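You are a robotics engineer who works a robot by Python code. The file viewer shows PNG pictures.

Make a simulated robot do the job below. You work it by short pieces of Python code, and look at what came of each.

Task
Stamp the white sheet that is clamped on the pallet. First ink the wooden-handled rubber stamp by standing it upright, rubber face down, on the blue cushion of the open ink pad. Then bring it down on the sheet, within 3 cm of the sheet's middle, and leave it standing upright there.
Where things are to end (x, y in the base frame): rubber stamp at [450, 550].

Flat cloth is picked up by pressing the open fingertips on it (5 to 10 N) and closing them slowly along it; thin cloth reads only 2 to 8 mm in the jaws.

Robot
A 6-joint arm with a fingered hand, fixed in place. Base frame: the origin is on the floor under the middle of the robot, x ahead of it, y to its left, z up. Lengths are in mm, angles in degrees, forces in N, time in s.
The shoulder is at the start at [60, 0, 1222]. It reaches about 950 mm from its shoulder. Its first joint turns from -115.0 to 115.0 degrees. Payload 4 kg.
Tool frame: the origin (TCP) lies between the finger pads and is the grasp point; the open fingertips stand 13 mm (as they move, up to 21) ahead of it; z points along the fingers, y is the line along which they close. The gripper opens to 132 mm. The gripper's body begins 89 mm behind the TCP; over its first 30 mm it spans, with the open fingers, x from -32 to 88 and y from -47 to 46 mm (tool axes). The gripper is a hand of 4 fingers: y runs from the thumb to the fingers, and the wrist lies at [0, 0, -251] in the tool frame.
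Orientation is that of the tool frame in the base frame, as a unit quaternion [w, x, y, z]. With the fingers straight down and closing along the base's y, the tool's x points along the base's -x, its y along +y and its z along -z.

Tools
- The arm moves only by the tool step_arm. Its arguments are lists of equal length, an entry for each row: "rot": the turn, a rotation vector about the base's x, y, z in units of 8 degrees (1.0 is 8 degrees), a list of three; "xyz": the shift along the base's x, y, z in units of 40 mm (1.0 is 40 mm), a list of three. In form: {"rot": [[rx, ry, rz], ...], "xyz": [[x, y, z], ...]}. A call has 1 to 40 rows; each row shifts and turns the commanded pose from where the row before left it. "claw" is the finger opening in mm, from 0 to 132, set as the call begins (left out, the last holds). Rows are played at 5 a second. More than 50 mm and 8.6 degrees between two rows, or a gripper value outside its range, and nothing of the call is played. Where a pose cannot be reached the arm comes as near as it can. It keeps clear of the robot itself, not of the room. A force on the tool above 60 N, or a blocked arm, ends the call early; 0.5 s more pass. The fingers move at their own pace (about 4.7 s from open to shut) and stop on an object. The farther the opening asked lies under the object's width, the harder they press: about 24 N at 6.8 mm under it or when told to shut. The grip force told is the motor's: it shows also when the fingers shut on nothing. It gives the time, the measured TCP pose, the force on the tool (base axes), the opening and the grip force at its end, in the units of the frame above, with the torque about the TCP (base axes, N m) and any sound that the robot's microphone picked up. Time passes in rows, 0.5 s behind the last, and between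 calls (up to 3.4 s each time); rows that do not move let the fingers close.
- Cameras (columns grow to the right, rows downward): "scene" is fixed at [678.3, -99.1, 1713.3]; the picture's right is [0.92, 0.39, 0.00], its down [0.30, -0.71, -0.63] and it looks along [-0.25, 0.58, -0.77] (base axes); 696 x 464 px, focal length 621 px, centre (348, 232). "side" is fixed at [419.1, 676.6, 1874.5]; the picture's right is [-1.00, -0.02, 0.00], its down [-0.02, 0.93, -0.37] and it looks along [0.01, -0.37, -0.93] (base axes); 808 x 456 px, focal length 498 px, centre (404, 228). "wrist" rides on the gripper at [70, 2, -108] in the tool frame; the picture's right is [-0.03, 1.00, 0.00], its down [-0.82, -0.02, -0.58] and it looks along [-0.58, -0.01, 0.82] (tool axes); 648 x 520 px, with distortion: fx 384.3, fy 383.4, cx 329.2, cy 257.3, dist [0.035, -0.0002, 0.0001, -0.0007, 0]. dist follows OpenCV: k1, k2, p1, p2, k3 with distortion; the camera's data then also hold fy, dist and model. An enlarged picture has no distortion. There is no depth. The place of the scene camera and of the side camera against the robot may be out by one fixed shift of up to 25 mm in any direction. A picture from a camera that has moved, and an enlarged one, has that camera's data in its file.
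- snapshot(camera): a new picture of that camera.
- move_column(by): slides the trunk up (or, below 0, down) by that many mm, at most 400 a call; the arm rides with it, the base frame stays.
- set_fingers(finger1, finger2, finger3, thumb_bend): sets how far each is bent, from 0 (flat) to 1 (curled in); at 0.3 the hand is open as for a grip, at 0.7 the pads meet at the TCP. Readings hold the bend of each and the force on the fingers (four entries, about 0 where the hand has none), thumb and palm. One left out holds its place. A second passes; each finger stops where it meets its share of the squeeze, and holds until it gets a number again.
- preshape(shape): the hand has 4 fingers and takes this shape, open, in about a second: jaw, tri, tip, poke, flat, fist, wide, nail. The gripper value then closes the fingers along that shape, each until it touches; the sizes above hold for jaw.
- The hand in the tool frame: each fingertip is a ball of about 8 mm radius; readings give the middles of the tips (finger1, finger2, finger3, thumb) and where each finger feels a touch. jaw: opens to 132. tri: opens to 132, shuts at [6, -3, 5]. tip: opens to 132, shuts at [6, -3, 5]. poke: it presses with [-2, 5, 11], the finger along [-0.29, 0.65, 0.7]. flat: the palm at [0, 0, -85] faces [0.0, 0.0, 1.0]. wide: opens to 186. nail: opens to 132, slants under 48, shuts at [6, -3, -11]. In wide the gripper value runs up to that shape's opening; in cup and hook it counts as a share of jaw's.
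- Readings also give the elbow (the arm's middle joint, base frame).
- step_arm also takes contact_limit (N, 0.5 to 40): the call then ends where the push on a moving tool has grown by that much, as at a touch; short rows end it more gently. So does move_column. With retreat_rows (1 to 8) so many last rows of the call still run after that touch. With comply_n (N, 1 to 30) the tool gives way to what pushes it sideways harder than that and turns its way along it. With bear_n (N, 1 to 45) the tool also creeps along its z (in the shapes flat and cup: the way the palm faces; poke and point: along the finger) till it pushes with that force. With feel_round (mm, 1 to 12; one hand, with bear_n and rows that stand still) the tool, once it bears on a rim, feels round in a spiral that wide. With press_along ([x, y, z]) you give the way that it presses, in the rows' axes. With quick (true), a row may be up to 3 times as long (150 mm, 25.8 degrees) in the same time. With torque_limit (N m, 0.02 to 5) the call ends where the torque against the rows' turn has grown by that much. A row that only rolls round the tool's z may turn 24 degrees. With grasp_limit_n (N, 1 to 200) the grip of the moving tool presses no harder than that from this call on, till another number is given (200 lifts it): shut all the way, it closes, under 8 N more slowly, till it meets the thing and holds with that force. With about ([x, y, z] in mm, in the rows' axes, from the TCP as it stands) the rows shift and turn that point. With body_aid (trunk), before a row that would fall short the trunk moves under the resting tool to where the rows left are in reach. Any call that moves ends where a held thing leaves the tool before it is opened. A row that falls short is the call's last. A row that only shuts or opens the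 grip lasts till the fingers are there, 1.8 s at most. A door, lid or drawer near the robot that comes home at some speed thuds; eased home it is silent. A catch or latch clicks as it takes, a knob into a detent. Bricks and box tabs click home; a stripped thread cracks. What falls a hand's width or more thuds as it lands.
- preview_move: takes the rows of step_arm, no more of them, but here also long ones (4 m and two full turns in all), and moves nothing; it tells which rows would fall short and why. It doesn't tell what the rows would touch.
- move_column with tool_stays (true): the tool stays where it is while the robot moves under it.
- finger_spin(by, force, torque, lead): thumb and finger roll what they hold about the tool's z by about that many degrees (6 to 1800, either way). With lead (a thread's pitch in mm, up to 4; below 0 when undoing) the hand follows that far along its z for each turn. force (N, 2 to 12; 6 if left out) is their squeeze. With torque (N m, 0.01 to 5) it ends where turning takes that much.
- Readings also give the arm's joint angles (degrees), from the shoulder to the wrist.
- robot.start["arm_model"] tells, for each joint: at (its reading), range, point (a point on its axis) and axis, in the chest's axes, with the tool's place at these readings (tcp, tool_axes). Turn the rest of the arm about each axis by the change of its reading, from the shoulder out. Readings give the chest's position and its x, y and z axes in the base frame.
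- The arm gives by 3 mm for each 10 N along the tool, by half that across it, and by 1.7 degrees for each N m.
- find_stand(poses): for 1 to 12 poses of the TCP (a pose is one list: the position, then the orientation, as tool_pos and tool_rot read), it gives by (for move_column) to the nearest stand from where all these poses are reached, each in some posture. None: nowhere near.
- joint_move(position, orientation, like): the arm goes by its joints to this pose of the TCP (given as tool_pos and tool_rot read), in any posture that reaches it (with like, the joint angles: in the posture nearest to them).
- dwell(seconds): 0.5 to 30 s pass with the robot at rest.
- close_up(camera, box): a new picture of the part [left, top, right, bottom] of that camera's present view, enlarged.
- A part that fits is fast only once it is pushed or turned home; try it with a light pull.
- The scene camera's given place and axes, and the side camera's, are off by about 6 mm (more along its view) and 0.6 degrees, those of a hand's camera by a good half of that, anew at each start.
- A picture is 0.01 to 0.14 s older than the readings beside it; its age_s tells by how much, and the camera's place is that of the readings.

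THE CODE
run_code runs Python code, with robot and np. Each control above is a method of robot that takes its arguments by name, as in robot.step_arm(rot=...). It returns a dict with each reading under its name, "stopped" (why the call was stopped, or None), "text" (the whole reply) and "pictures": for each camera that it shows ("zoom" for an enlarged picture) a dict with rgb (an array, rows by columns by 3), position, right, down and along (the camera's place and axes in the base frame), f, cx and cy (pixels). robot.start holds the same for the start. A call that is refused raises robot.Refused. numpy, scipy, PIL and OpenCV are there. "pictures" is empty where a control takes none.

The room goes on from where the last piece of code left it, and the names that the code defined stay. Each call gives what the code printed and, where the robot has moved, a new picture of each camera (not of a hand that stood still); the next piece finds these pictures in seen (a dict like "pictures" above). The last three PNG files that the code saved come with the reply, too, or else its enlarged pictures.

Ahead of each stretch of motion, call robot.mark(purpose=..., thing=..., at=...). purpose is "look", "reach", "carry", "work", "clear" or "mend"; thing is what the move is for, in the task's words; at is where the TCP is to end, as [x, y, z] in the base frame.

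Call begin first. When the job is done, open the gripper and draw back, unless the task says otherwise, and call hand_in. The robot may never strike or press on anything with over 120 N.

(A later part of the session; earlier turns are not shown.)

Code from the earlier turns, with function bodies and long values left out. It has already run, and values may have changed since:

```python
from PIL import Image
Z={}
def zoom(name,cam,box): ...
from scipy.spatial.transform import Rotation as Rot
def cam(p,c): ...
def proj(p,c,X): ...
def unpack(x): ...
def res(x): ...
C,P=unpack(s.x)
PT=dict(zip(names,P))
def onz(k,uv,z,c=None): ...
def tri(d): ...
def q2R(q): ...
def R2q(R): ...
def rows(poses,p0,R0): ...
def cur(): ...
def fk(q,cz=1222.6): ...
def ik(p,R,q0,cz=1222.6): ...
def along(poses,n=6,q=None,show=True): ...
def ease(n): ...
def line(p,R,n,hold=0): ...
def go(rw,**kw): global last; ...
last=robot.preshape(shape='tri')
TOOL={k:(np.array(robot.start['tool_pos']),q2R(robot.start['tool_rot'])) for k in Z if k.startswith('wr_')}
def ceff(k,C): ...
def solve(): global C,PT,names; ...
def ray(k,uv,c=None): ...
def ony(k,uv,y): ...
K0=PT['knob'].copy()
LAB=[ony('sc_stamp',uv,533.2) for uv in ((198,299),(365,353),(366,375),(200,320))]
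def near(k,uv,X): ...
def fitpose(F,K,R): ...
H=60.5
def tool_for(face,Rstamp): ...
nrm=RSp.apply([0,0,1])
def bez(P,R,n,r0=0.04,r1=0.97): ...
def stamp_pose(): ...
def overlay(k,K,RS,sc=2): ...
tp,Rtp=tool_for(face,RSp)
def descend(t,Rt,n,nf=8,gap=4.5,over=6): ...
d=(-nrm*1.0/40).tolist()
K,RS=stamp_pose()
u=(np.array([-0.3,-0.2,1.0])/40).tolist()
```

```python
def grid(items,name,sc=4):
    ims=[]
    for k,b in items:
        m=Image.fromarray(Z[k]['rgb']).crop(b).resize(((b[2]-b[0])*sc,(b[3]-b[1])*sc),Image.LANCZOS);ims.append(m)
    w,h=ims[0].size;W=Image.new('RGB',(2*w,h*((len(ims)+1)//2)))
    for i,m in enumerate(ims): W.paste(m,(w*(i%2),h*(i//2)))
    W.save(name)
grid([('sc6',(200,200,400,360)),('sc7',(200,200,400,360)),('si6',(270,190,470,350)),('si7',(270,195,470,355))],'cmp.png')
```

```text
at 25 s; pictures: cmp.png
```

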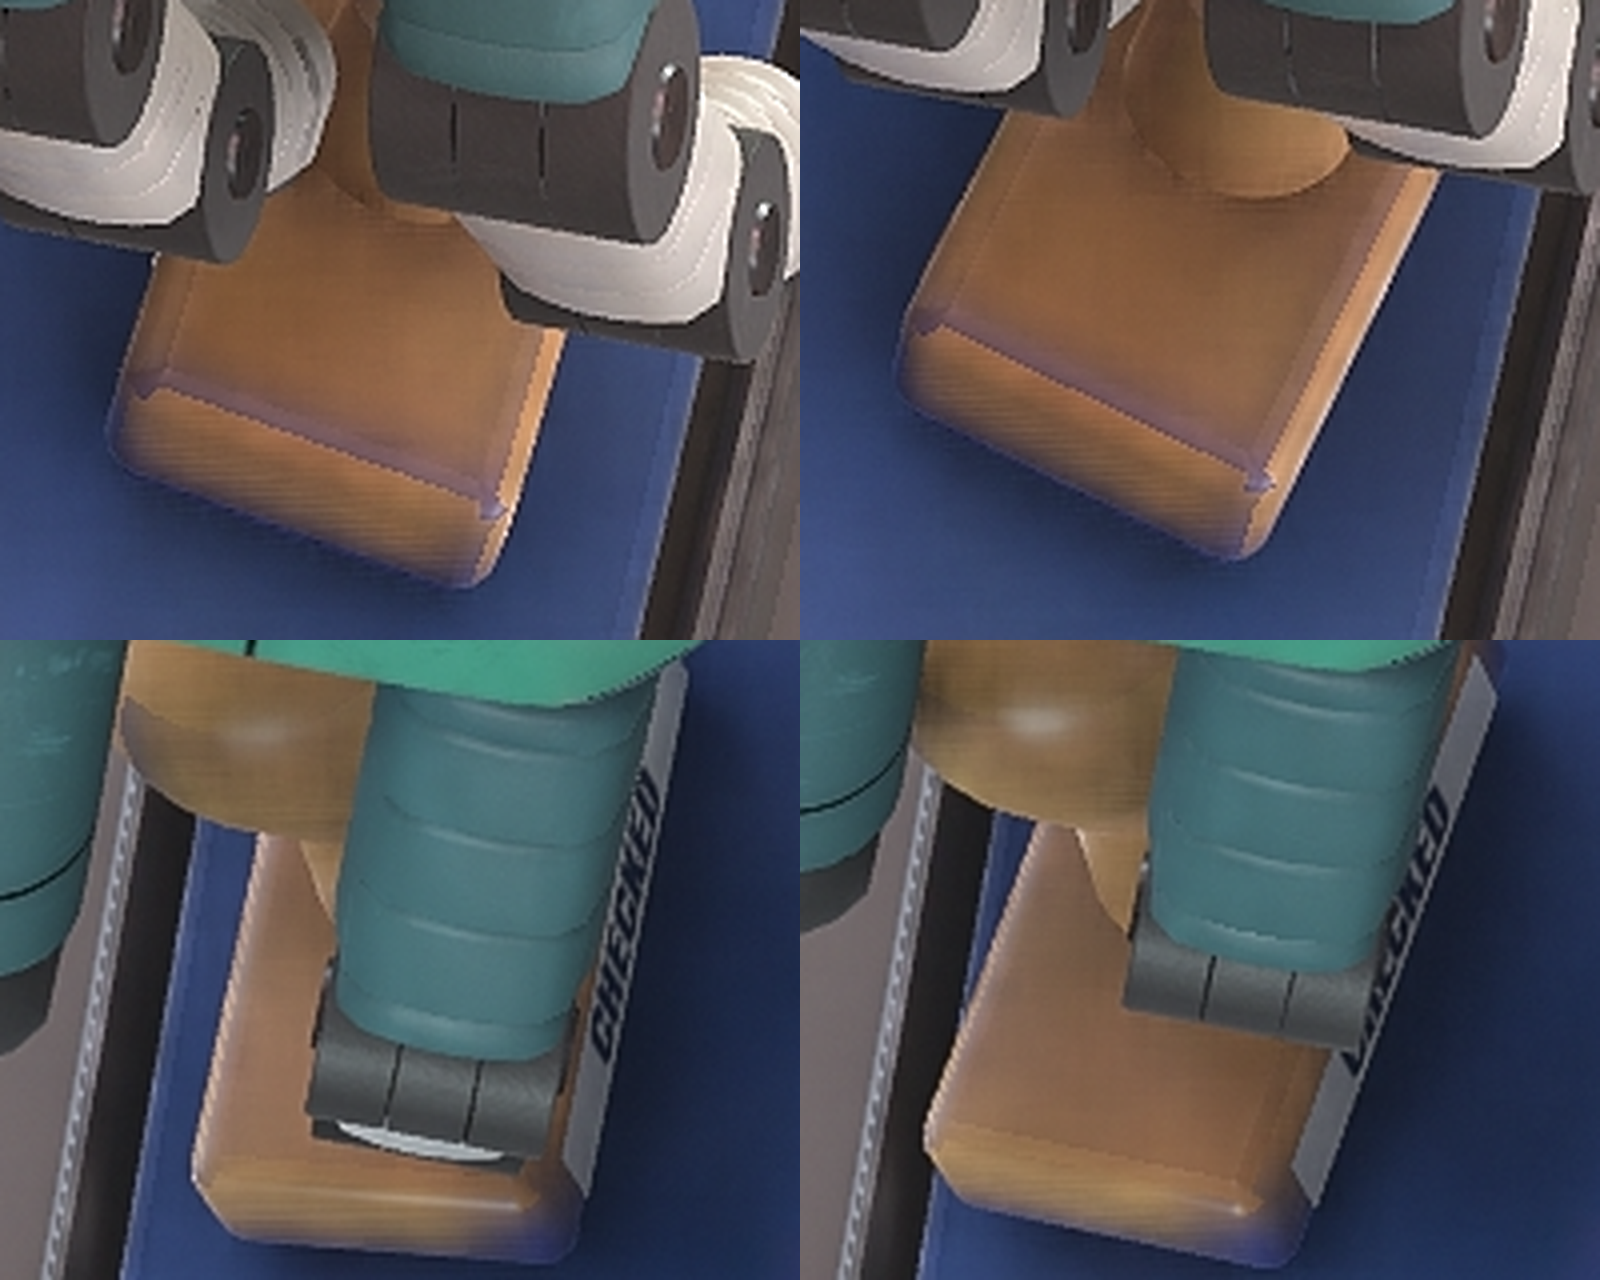

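```python
# pose while standing on the cushion (pictures 6)
e=onz('sc6',(321,329.25),1031)-onz('sc6',(236.25,299.25),1029)
e2=onz('si6',(442,198.75),1020)-onz('si6',(416.5,329.5),1020)
print(np.degrees(np.arctan2(e[1],e[0]))-90,np.degrees(np.arctan2(e2[1],e2[0])))
yaw6=np.degrees(np.arctan2(e2[1],e2[0]))
RS6=Rot.from_euler('y',-4.8,degrees=True)*Rot.from_euler('z',yaw6,degrees=True)
K6=np.array([757.5,299.5,1076.])
W=lambda X:K6+RS6.apply(X-K0)
M=lambda k,uv,X:K0+RS6.inv().apply(near(k,uv,W(X))-K6)
F=[('sc7',(230.75,283.5),M('sc6',(236.25,299.25),PT['k2']+[1.5,-1,-1])),('sc7',(313,322.5),M('sc6',(321,329.25),PT['k4']+[1.5,1,-1])),
('si7',(393,326.25),M('si6',(411.25,320),LAB[0])),('si7',(398.75,336.5),M('si6',(416.5,329.5),LAB[3])),('si7',(444.25,210),M('si6',(442,198.75),LAB[2])),
('si7',(307.5,316.25),M('si6',(323.75,319.5),PT['k3'])),('wr7',(306,343),M('wr6',(318,347),K0)),('si7',(348,189),M('si6',(350,188),K0))]
K7,RS7=fitpose(F,K6,RS6)
print(K7-K6,np.degrees((RS7*RS6.inv()).as_rotvec()),RS7.apply([0,0,1]).round(3).tolist())
p,R=cur()
Rst=R.inv()*RS7; kt=np.array([-2.4,-1.5,0.3])
RSs=Rot.identity()
ts,Rts=tool_for([450.3,549.5,900],RSs);print(ts,Rts.apply([0,0,1]).round(3).tolist())
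hs=ts+[0,0,28]
ps=bez([p+[-12,0,135],hs+[50,-40,190],hs],Rts,26,r0=0.06,r1=0.94)
along(ps,1)
rw=rows(ps,*cur())
print(np.linalg.norm(rw['xyz'],axis=1).max()*40,np.linalg.norm(rw['rot'],axis=1).max()*8)
print(robot.preview_move(**rows(ps+[(ts-[0,0,5],Rts)],*cur()))['text'])
```

```text
-91.63138681294596 -92.27788195515738
res [0.2 0.1 0.4 0.1 0.2 0.2 0.5 0.5]
[0.6 1.2 1.8] [ 1.7 -0.9 -7.6] [-0.101, -0.017, 0.995]
[451.5 551.9 961.5] [-0.039, 0.293, -0.955]
   [ 757.4  298.6 1078.9] [-26.4  65.3   0.   39.7 -12.   54.8 123.5] 0.0
   [ 756.5  298.9 1085.2] [-26.5  64.8   0.   39.6 -12.   55.4 123.4] 0.0
   [ 754.3  300.  1095. ] [-26.6  63.9   0.   39.6 -11.9  56.2 123.4] 0.0
   [ 749.8  303.  1107.5] [-27.   62.6   0.   40.2 -11.8  57.  123.1] 0.0
   [ 742.   308.7 1121.1] [-27.3  60.3   0.   42.6 -10.5  56.4 119.2] 0.0
   [ 730.4  317.6 1133.9] [-27.9  57.7   0.   45.6  -9.2  55.6 114.9] 0.0
   [ 715.6  329.5 1144.7] [-28.8  55.1   0.   49.1  -7.7  54.4 110.4] 0.0
   [ 698.   343.8 1152.5] [-30.   52.7   0.   52.7  -6.1  53.1 105.6] 0.0
   [ 678.6  359.9 1157.3] [-31.4  50.6   0.   56.1  -4.4  51.7 100.5] 0.0
   [ 657.9  377.2 1159.1] [-32.9  48.9   0.   59.3  -2.5  50.4  95.1] 0.0
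   [ 636.4  395.4 1157.9] [-34.6  47.6   0.   62.   -0.6  49.2  89.5] 0.0
   [ 614.6  413.8 1154. ] [-36.3  46.8   0.   64.4   1.5  48.1  83.7] 0.0
   [ 592.9  432.2 1147.5] [-38.1  46.4   0.   66.3   3.6  47.2  77.7] 0.0
   [ 571.8  450.2 1138.5] [-39.8  46.5   0.   67.7   5.7  46.4  71.7] 0.0
   [ 551.6  467.4 1127.3] [-41.5  47.1   0.   68.6   7.7  45.9  65.6] 0.0
   [ 532.7  483.5 1114.1] [-43.1  48.1   0.   69.    9.7  45.4  59.6] 0.0
   [ 515.4  498.2 1099.2] [-44.5  49.4   0.   69.1  11.5  45.2  53.8] 0.0
   [ 500.2  511.2 1083.1] [-45.8  51.1   0.   68.7  13.2  45.2  48.2] 0.0
   [ 487.1  522.3 1066.4] [-46.9  53.    0.   68.   14.7  45.3  42.9] 0.0
   [ 476.3  531.4 1049.6] [-47.7  54.9   0.   67.   16.   45.6  38. ] 0.0
   [ 467.7  538.5 1033.6] [-48.4  56.9   0.   65.8  17.   46.   33.7] 0.0
   [ 461.3  543.9 1019.2] [-48.9  58.8   0.   64.5  17.7  46.4  29.9] 0.0
   [ 456.7  547.6 1006.9] [-49.4  59.9   0.   64.6  18.   45.3  29.5] 0.0
   [453.7 550.1 997.5] [-49.7  60.7   0.   64.8  18.3  44.3  29.5] 0.0
   [452.  551.5 991.6] [-49.9  61.2   0.   64.8  18.4  43.7  29.5] 0.0
   [451.5 551.9 989.5] [-50.   61.4   0.   64.8  18.5  43.5  29.4] 0.0
29.167802128272506 6.547151380121728
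every row is in reach
fingertips at the last pose, as now bent (base frame): [[454.0, 572.0, 958.0], [460.0, 538.0, 946.0], [443.0, 536.0, 946.0], [442.0, 571.0, 958.0]]
at 25 s; pictures: scene, wrist, side
```

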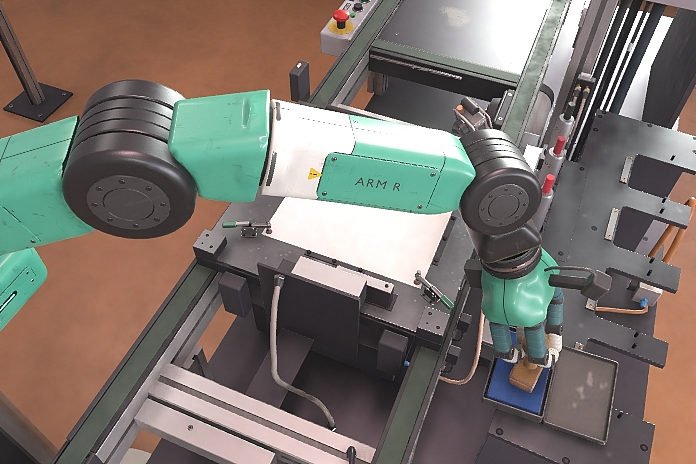

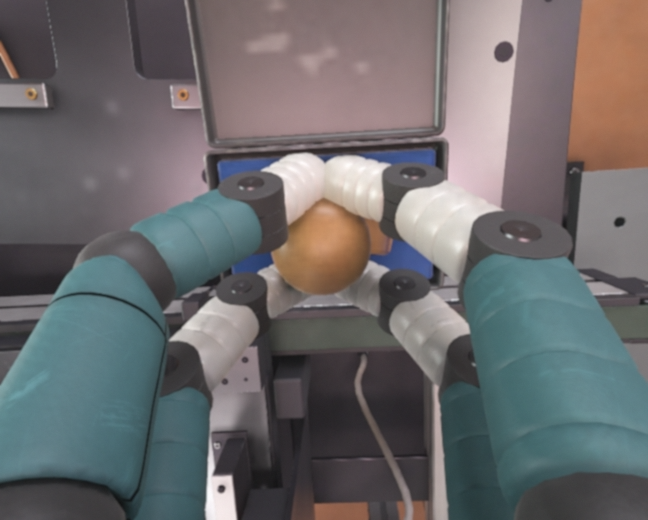

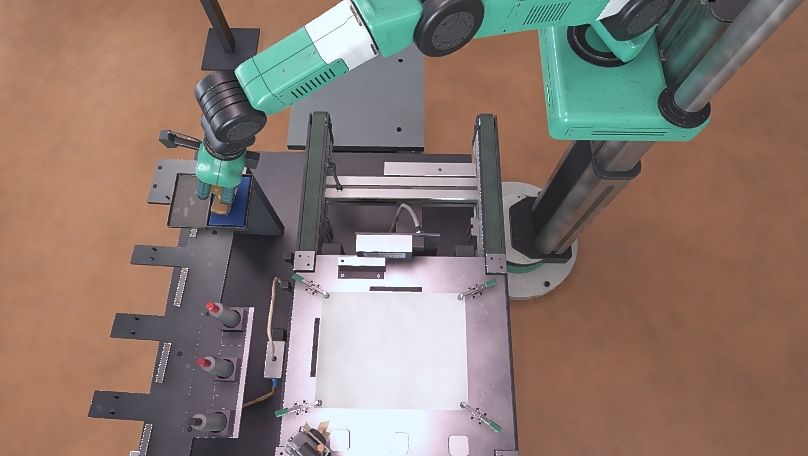

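```python
p,R=cur()
ps=bez([p+[-10,0,110],hs+[35,-28,150],hs],Rts,25,r0=0.06,r1=0.95)
robot.mark(purpose='carry',thing='rubber stamp to the middle of the white sheet',at=ts.round().tolist())
go(rows(ps,*cur()))
K,RS=stamp_pose();print('face',K-RS.apply([0,0,H]),RS.apply([0,0,1]).round(3).tolist())
def around(name,camn,X,hw,hh):
    k0='sc0' if camn=='scene' else 'si0';u=proj(Z[k0],ceff(k0,C),X)
    return zoom(name,camn,[int(u[0]-hw),int(u[1]-hh),int(u[0]+hw),int(u[1]+hh)])
around('sc8','scene',K-[0,0,35],60,40);around('si8','side',K-[0,0,35],67,38)
for k in ('sc8','si8'): overlay(k,K,RS)
```

```text
t: 30.5
tool_pos: [451.1, 552.0, 988.0]
tool_rot: [-0.112, 0.649, 0.745, 0.102]
force: [0.4, 0.6, -0.2]
wrist_torque: [0.02, 0.03, 0.02]
grip_width: 1.4
finger_force: 9.9
shape: tri
bend: [0.71, 0.7, 0.69, 0.71]
finger forces: [10.7, 10.3, 10.1, 0.0, 10.1, 0.1]
fingertips: [[18.2, 6.0, 3.6], [-17.5, 6.8, 5.2], [-18.0, -9.9, 5.4], [18.9, -6.2, 3.8]]
touch: [[14.9, 2.6, 3.7], [-13.9, 4.7, 4.5], [-13.7, -7.3, 5.0], [16.0, -3.3, 4.7]]
joint angles: [-50.1, 61.0, 0.0, 65.8, 18.6, 42.4, 29.5]
elbow: [290.7, 275.2, 1377.1]
joints allow a turn about the tool's z of: [140.0, -200.0]
trunk travel left (down, up): [-929.0, 61.0]
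chest position: [-0.1, 0.1, 1222.6]
chest axes: [[1.0, 0.0, 0.0], [0.0, 1.0, -0.0001], [0.0, 0.0001, 1.0]]
face [450.1 549.9 926.5] [-0.002, -0.004, 1.0]
sc8 (464, 696, 3) {'position': array([ 678.3,  -99.1, 1713.3]), 'right': array([0.9, 0.4, 0. ]), 'down': array([ 0.3, -0.7, -0.6]), 'along': array([-0.2,  0.6, -0.8]), 'f': 3604.0, 'cx': 261.0, 'cy': 464.0, 'age_s': 0.022}
si8 (456, 808, 3) {'position': array([ 419.1,  676.6, 1874.5]), 'right': array([-1., -0.,  0.]), 'down': array([-0. ,  0.9, -0.4]), 'along': array([ 0. , -0.4, -0.9]), 'f': 2990.3, 'cx': 476.0, 'cy': -468.0, 'age_s': 0.03}
at 31 s; pictures: scene, wrist, side, si8.png, ov_sc8.png, ov_si8.png
```

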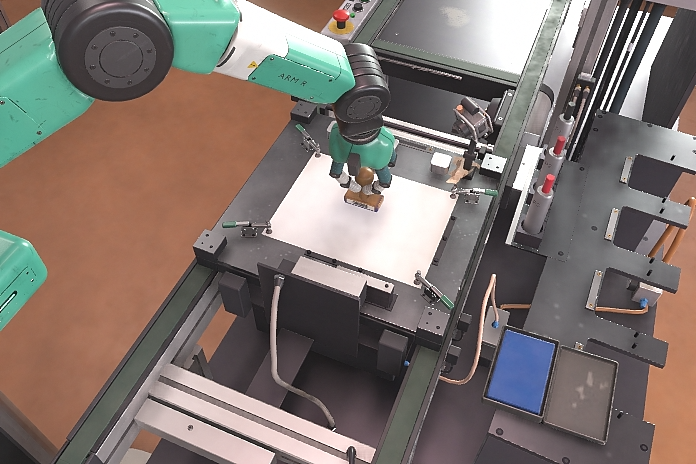

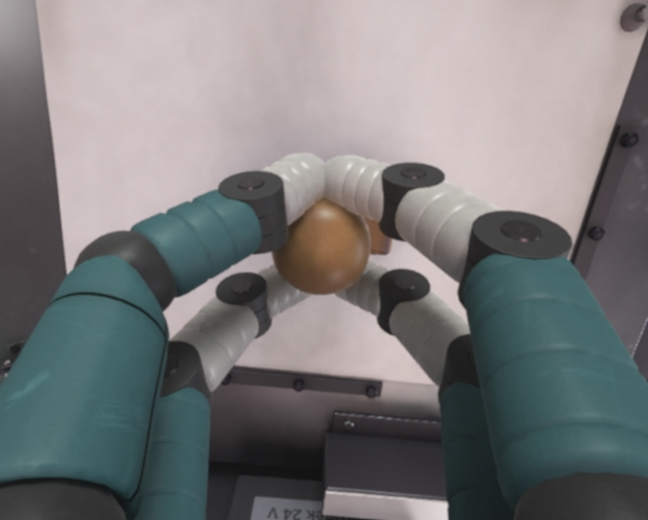

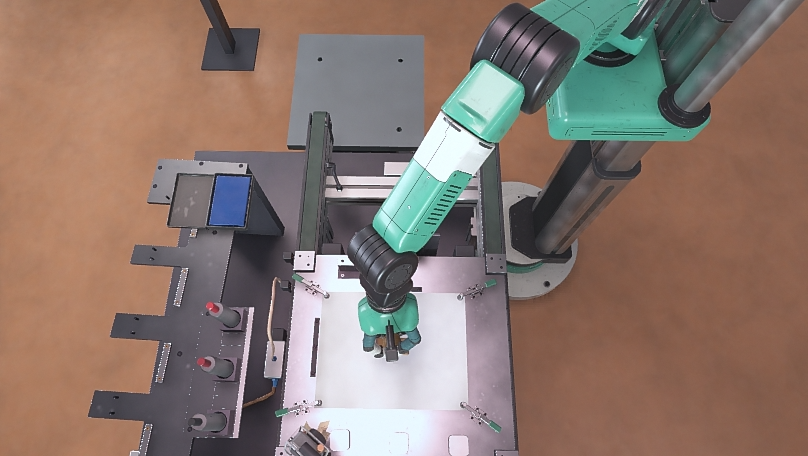

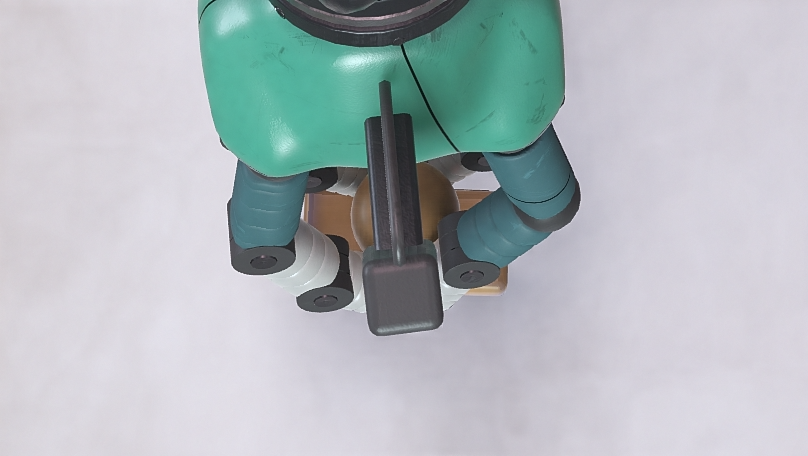

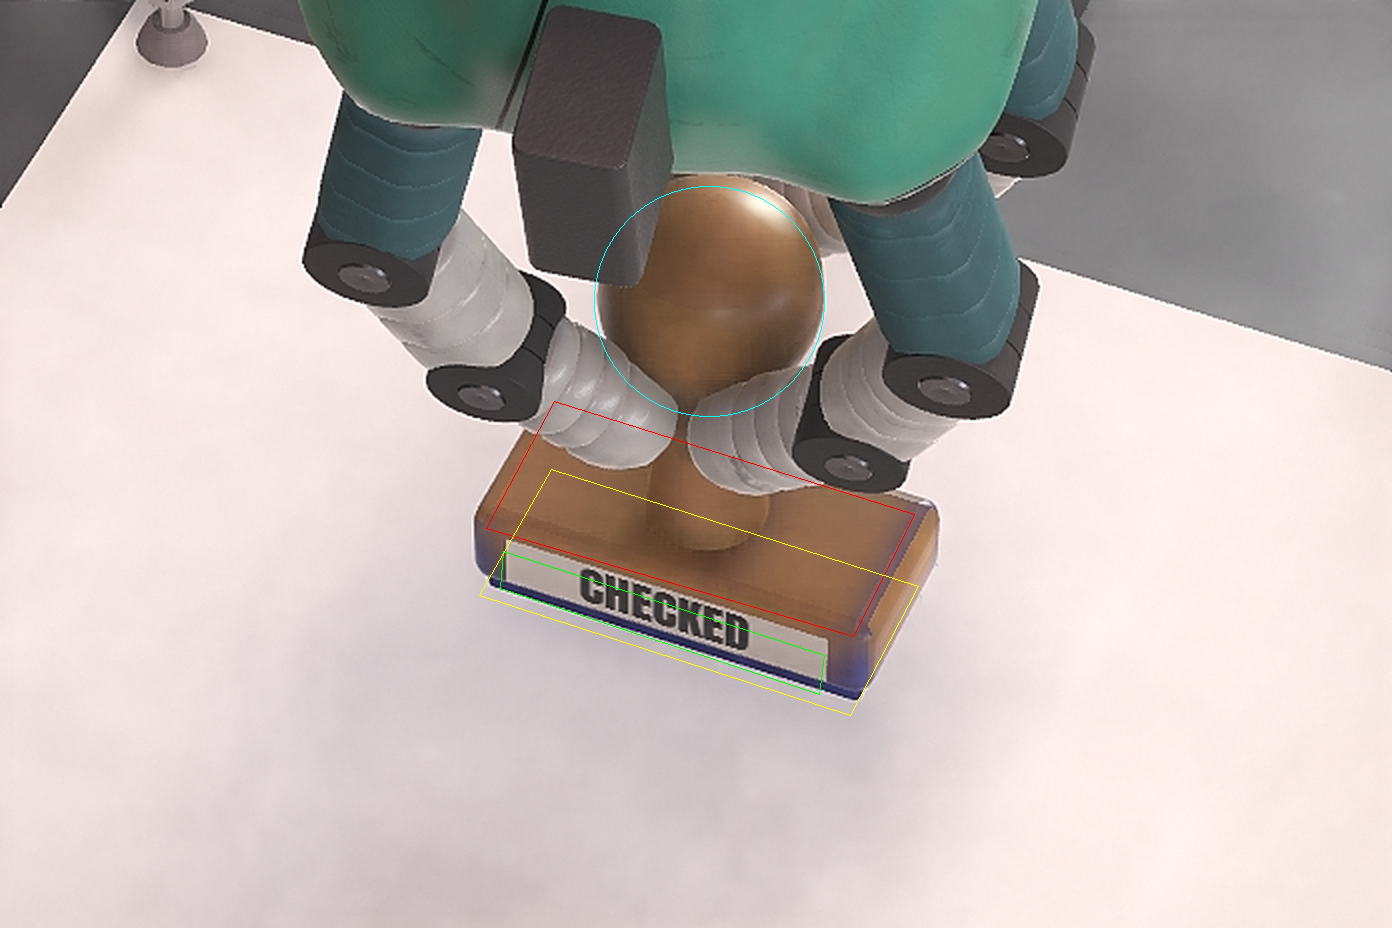

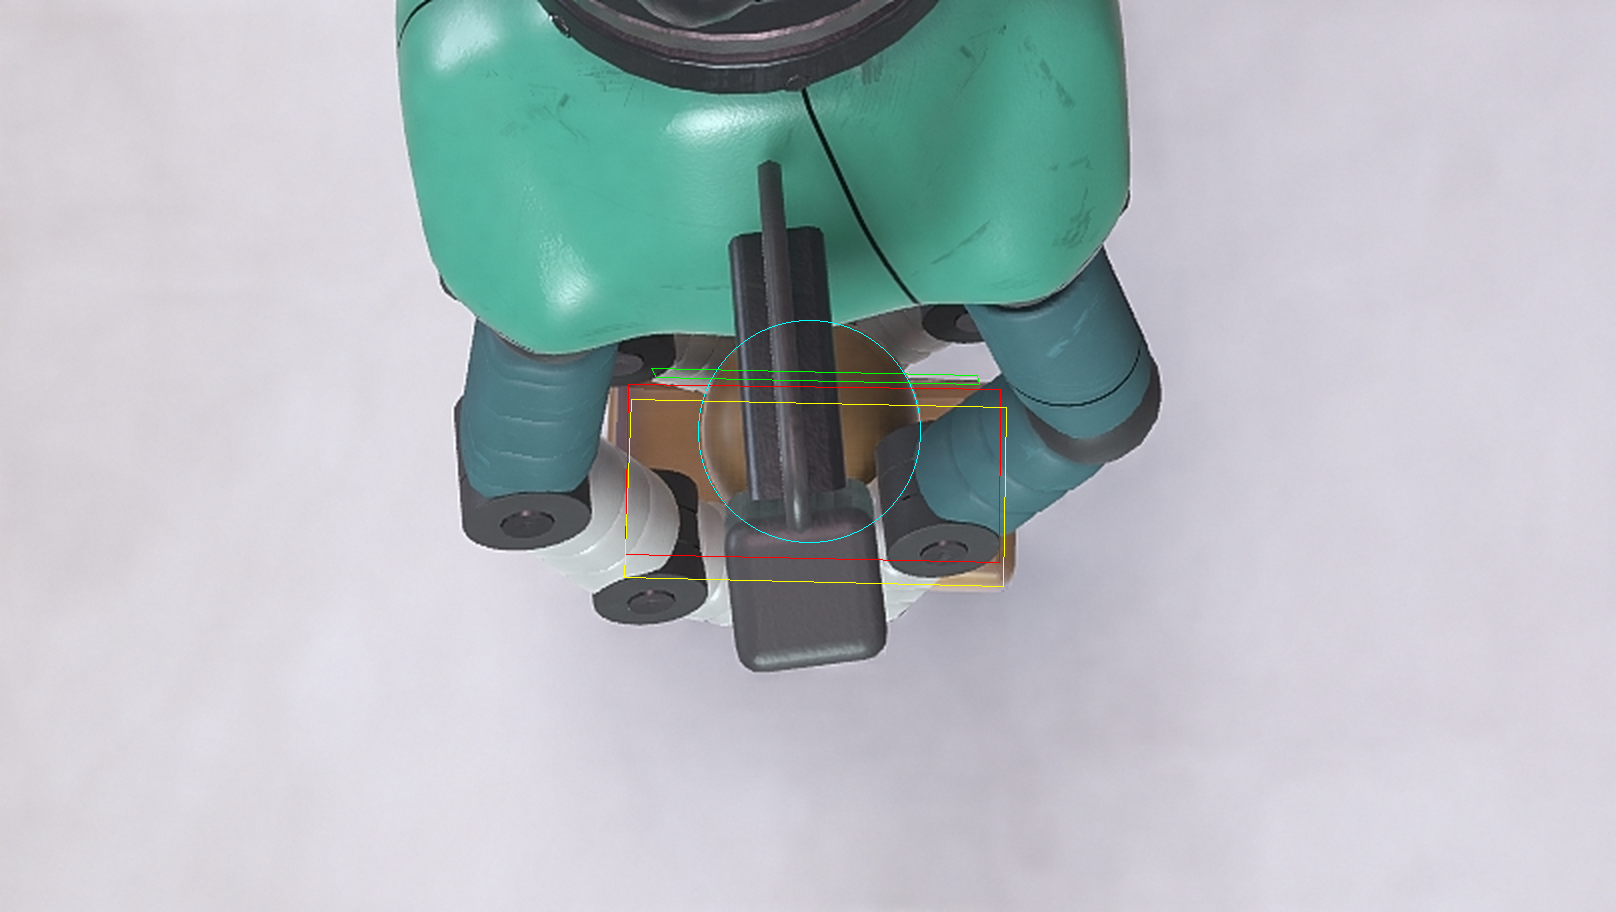

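```python
up=np.array([0,0,1.])
robot.mark(purpose='work',thing='press the rubber stamp on the white sheet',at=ts.round().tolist())
go(descend(ts-up,Rts,up,nf=7,gap=4,over=8),contact_limit=5)
if last['stopped']:
    d=[0,0,-1.2/40]
    go(dict(xyz=[d,d]+[[0,0,0]]*4,rot=[[0,0,0]]*6))
K,RS=stamp_pose();print('face',K-RS.apply([0,0,H]),RS.apply([0,0,1]).round(3).tolist())
around('sc9','scene',K-[0,0,35],60,40);around('si9','side',K-[0,0,35],67,38);
```

```text
t: 34.5
tool_pos: [451.2, 550.9, 959.5]
tool_rot: [-0.109, 0.647, 0.749, 0.097]
force: [-0.2, -0.5, 1.4]
wrist_torque: [0.02, -0.03, 0.01]
grip_width: 1.6
finger_force: 13.4
shape: tri
bend: [0.71, 0.71, 0.7, 0.71]
finger forces: [15.5, 12.0, 14.2, 0.0, 15.5, 0.1]
fingertips: [[18.2, 6.0, 3.6], [-17.3, 6.2, 4.2], [-18.3, -8.7, 4.7], [20.1, -5.9, 3.4]]
touch: [[15.0, 2.6, 3.7], [-14.3, 2.3, 3.8], [-14.4, -6.3, 4.2], [16.8, -4.1, 3.4]]
joint angles: [-50.1, 64.3, 0.0, 64.2, 18.8, 41.5, 28.7]
elbow: [296.8, 282.0, 1359.7]
joints allow a turn about the tool's z of: [140.0, -200.0]
trunk travel left (down, up): [-929.0, 61.0]
chest position: [-0.2, -0.1, 1222.5]
chest axes: [[1.0, 0.0, 0.0001], [0.0, 1.0, 0.0001], [-0.0001, -0.0001, 1.0]]
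stopped in row 17: the force on the tool changed by as much as was asked; the commanded pose now lies on the row's line, as far along as the tool got
t: 36.1
tool_pos: [449.9, 553.6, 958.8]
tool_rot: [-0.109, 0.647, 0.749, 0.097]
force: [-0.2, -0.3, 2.9]
mean force: [-0.2, -0.29, 2.25]
wrist_torque: [-0.04, -0.01, 0.01]
grip_width: 0.6
finger_force: 13.8
shape: tri
bend: [0.71, 0.71, 0.7, 0.72]
finger forces: [17.0, 14.2, 14.8, 0.1, 17.2, 0.0]
fingertips: [[18.2, 6.0, 3.6], [-18.5, 4.8, 4.3], [-18.0, -8.1, 5.5], [19.5, -5.1, 4.2]]
touch: [[14.4, 3.2, 4.2], [-14.6, 3.1, 3.8], [-13.7, -5.4, 4.2], [15.9, -3.5, 2.5]]
joint angles: [-50.2, 64.3, 0.0, 64.4, 18.9, 41.3, 28.7]
elbow: [295.9, 281.4, 1359.1]
joints allow a turn about the tool's z of: [140.0, -200.0]
trunk travel left (down, up): [-929.0, 61.0]
chest position: [-0.3, -0.2, 1222.6]
chest axes: [[1.0, 0.0, 0.0002], [0.0, 1.0, 0.0002], [-0.0002, -0.0002, 1.0]]
face [448.8 550.8 897.3] [-0.002, 0.007, 1.0]
sc9 (464, 696, 3) {'position': array([ 678.3,  -99.1, 1713.3]), 'right': array([0.9, 0.4, 0. ]), 'down': array([ 0.3, -0.7, -0.6]), 'along': array([-0.2,  0.6, -0.8]), 'f': 3604.0, 'cx': 266.8, 'cy': 400.2, 'age_s': 0.029}
si9 (456, 808, 3) {'position': array([ 419.1,  676.6, 1874.5]), 'right': array([-1., -0.,  0.]), 'down': array([-0. ,  0.9, -0.4]), 'along': array([ 0. , -0.4, -0.9]), 'f': 2990.3, 'cx': 470.0, 'cy': -492.0, 'age_s': 0.036}
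at 36 s; pictures: scene, wrist, side, sc9.png, si9.png
```

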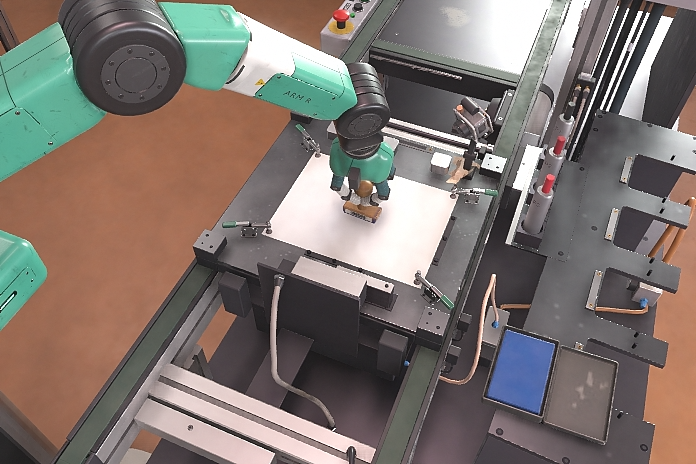

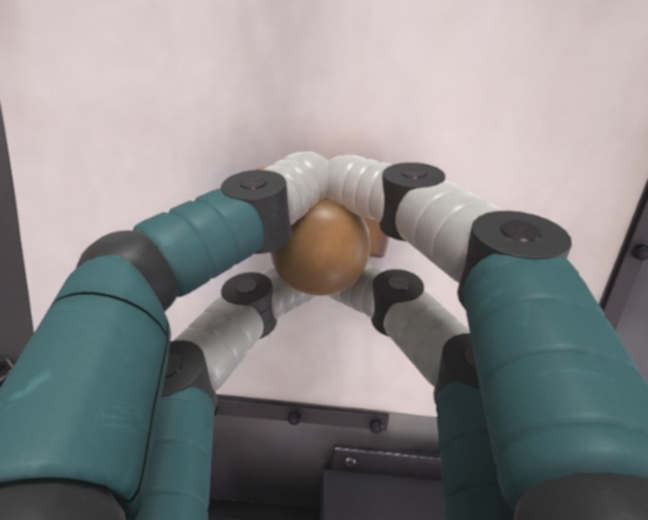

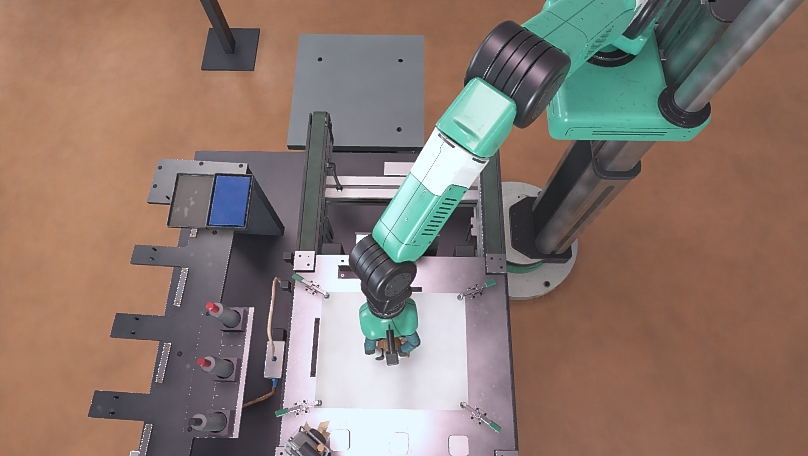

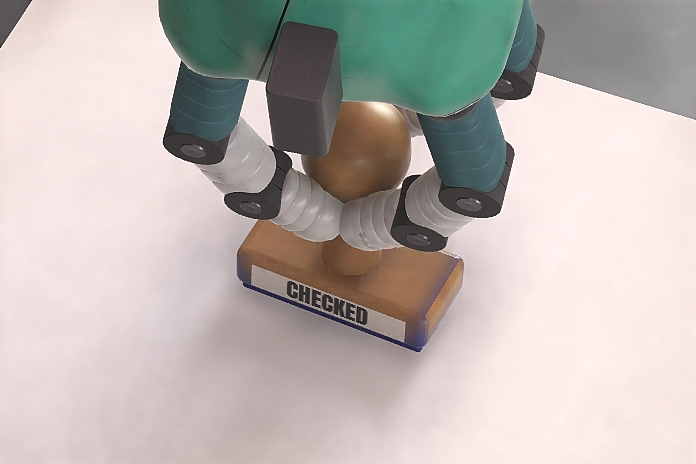

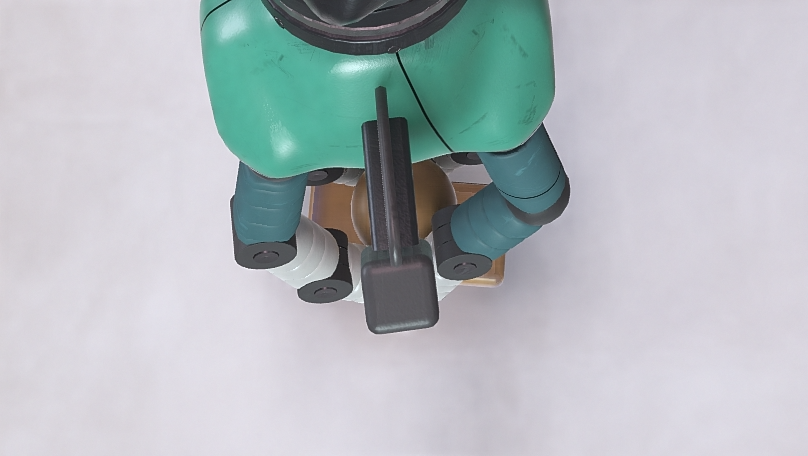

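```python
p,R=cur()
end=p-R.apply([0,0,150])
robot.mark(purpose='clear',thing='rubber stamp',at=end.round().tolist())
rw=line(end,R,10)
u=[0,0,0.8/40]
rw=dict(xyz=[[0,0,0],u,u]+[[0,0,0]]*5+rw['xyz'],rot=[[0,0,0]]*8+rw['rot'])
go(rw,claw=90)
Kf=np.array([450,550,960.])
around('sc10','scene',Kf-[0,0,30],60,40);around('si10','side',Kf-[0,0,30],67,38);zoom('sc_pad_end','scene',[460,315,640,450]);
```

```text
t: 40.9
tool_pos: [456.1, 509.7, 1103.3]
tool_rot: [-0.109, 0.647, 0.749, 0.097]
force: [-0.6, -0.2, 0.7]
wrist_torque: [0.0, -0.01, -0.02]
grip_width: 89.1
finger_force: 0.0
shape: tri
bend: [0.42, 0.43, 0.43, 0.44]
finger forces: [0.0, 0.0, 0.1, 0.0, 0.0, 0.0]
fingertips: [[17.5, 53.2, 5.8], [-17.6, 53.5, 4.6], [-17.8, -52.6, 5.4], [18.1, -53.0, 5.1]]
joint angles: [-47.1, 48.2, 0.0, 70.4, 16.5, 51.8, 29.5]
elbow: [275.5, 231.5, 1454.9]
joints allow a turn about the tool's z of: [140.0, -200.0]
trunk travel left (down, up): [-929.0, 61.0]
chest position: [-0.1, -0.0, 1222.6]
chest axes: [[1.0, 0.0, 0.0], [0.0, 1.0, 0.0], [0.0, 0.0, 1.0]]
sc10 (464, 696, 3) {'position': array([ 678.3,  -99.1, 1713.3]), 'right': array([0.9, 0.4, 0. ]), 'down': array([ 0.3, -0.7, -0.6]), 'along': array([-0.2,  0.6, -0.8]), 'f': 3604.0, 'cx': 261.0, 'cy': 411.8, 'age_s': 0.034}
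si10 (456, 808, 3) {'position': array([ 419.1,  676.6, 1874.5]), 'right': array([-1., -0.,  0.]), 'down': array([-0. ,  0.9, -0.4]), 'along': array([ 0. , -0.4, -0.9]), 'f': 2990.3, 'cx': 476.0, 'cy': -480.0, 'age_s': 0.042}
sc_pad_end (464, 696, 3) {'position': array([ 678.3,  -99.1, 1713.3]), 'right': array([0.9, 0.4, 0. ]), 'down': array([ 0.3, -0.7, -0.6]), 'along': array([-0.2,  0.6, -0.8]), 'f': 2135.7, 'cx': -346.3, 'cy': -285.3, 'age_s': 0.034}
at 41 s; pictures: scene, wrist, side, sc10.png, si10.png, sc_pad_end.png
```

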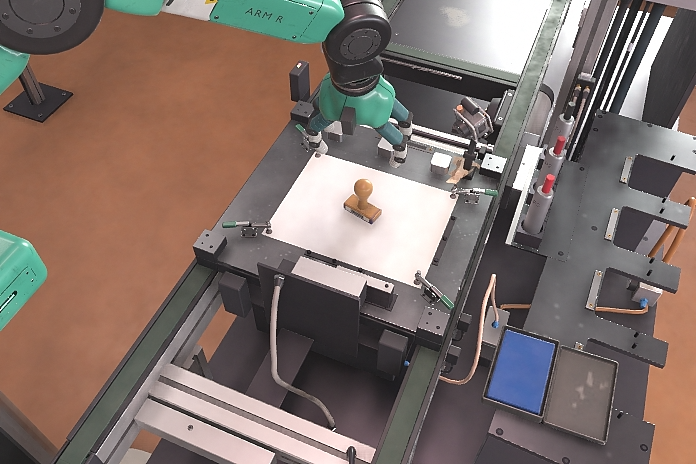

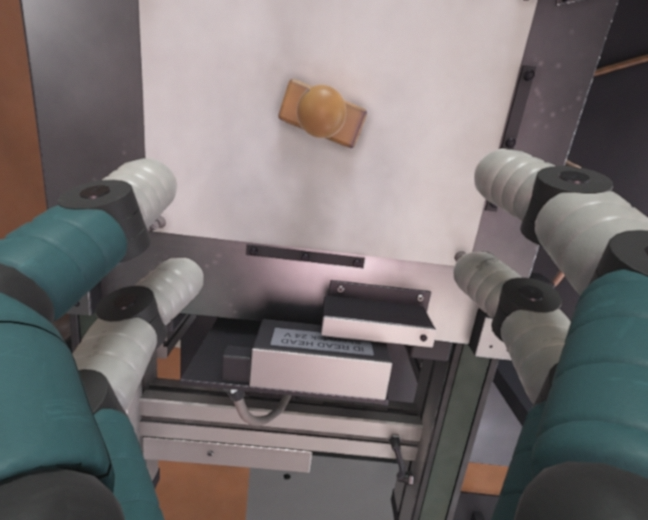

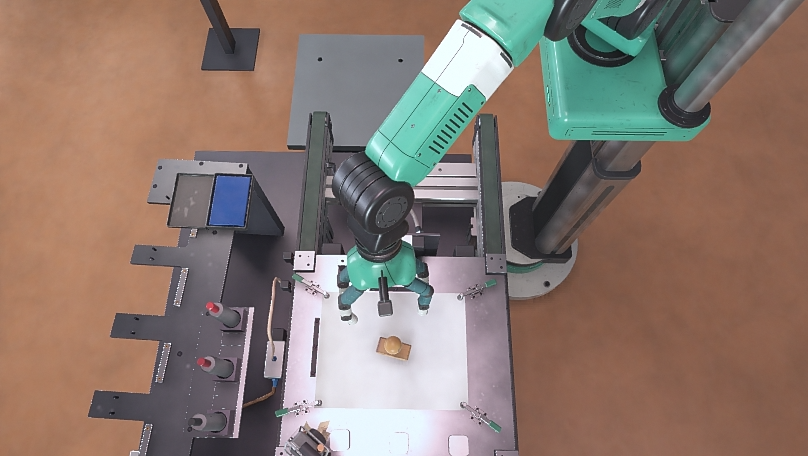

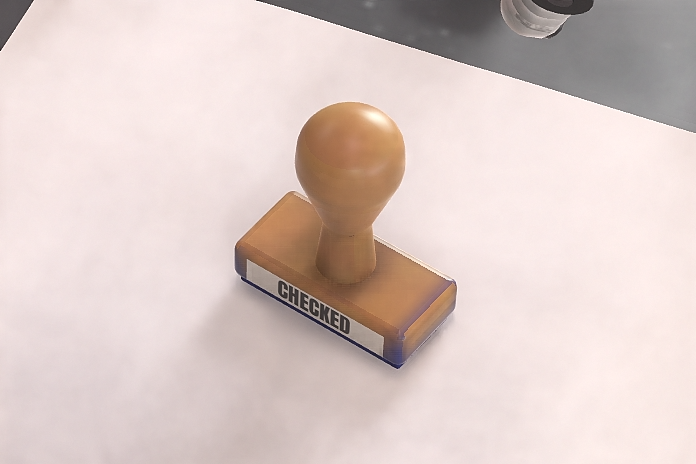

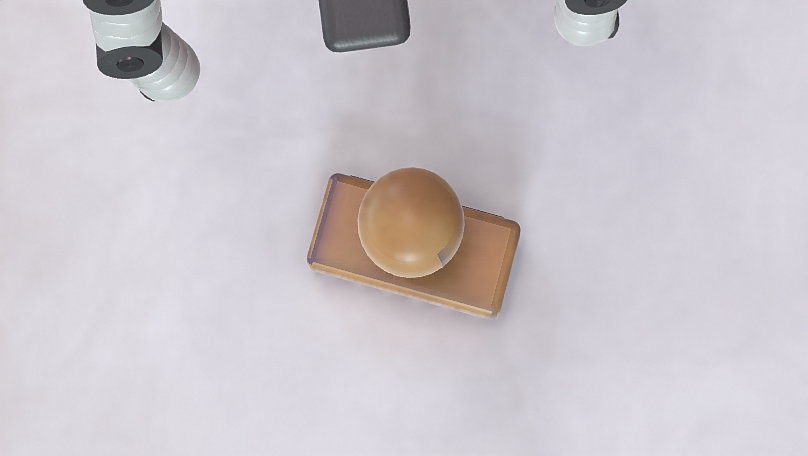

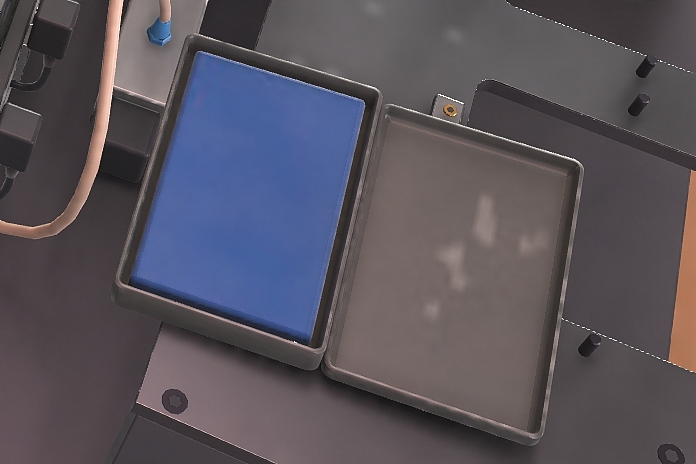

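```python
X,e=tri({'sc10':(350,157),'si10':(411,222)});print('knob',X,e)
cs=np.array([onz('si10',uv,916.5) for uv in ((338,182),(513,227),(492,307),(316,260))]);print('block',cs.mean(0))
v=cs[0]-cs[1];print('yaw',np.degrees(np.arctan2(v[1],v[0])))
mid=np.mean([PT[k] for k in 'ABCD'],0);print('from middle',np.linalg.norm(X[:2]-mid[:2]),'from goal',np.linalg.norm(X[:2]-[450,550]))
```

```text
knob [448.6 551.1 961.3] [0.0, 0.0]
block [448.3 551.4 916.5]
yaw -13.323463416097319
from middle 3.2575211027635556 from goal 1.7643320983400546
at 41 s; pictures: none, as the robot has not moved
```

Request:
hand_in()

```text
Handed in.
```

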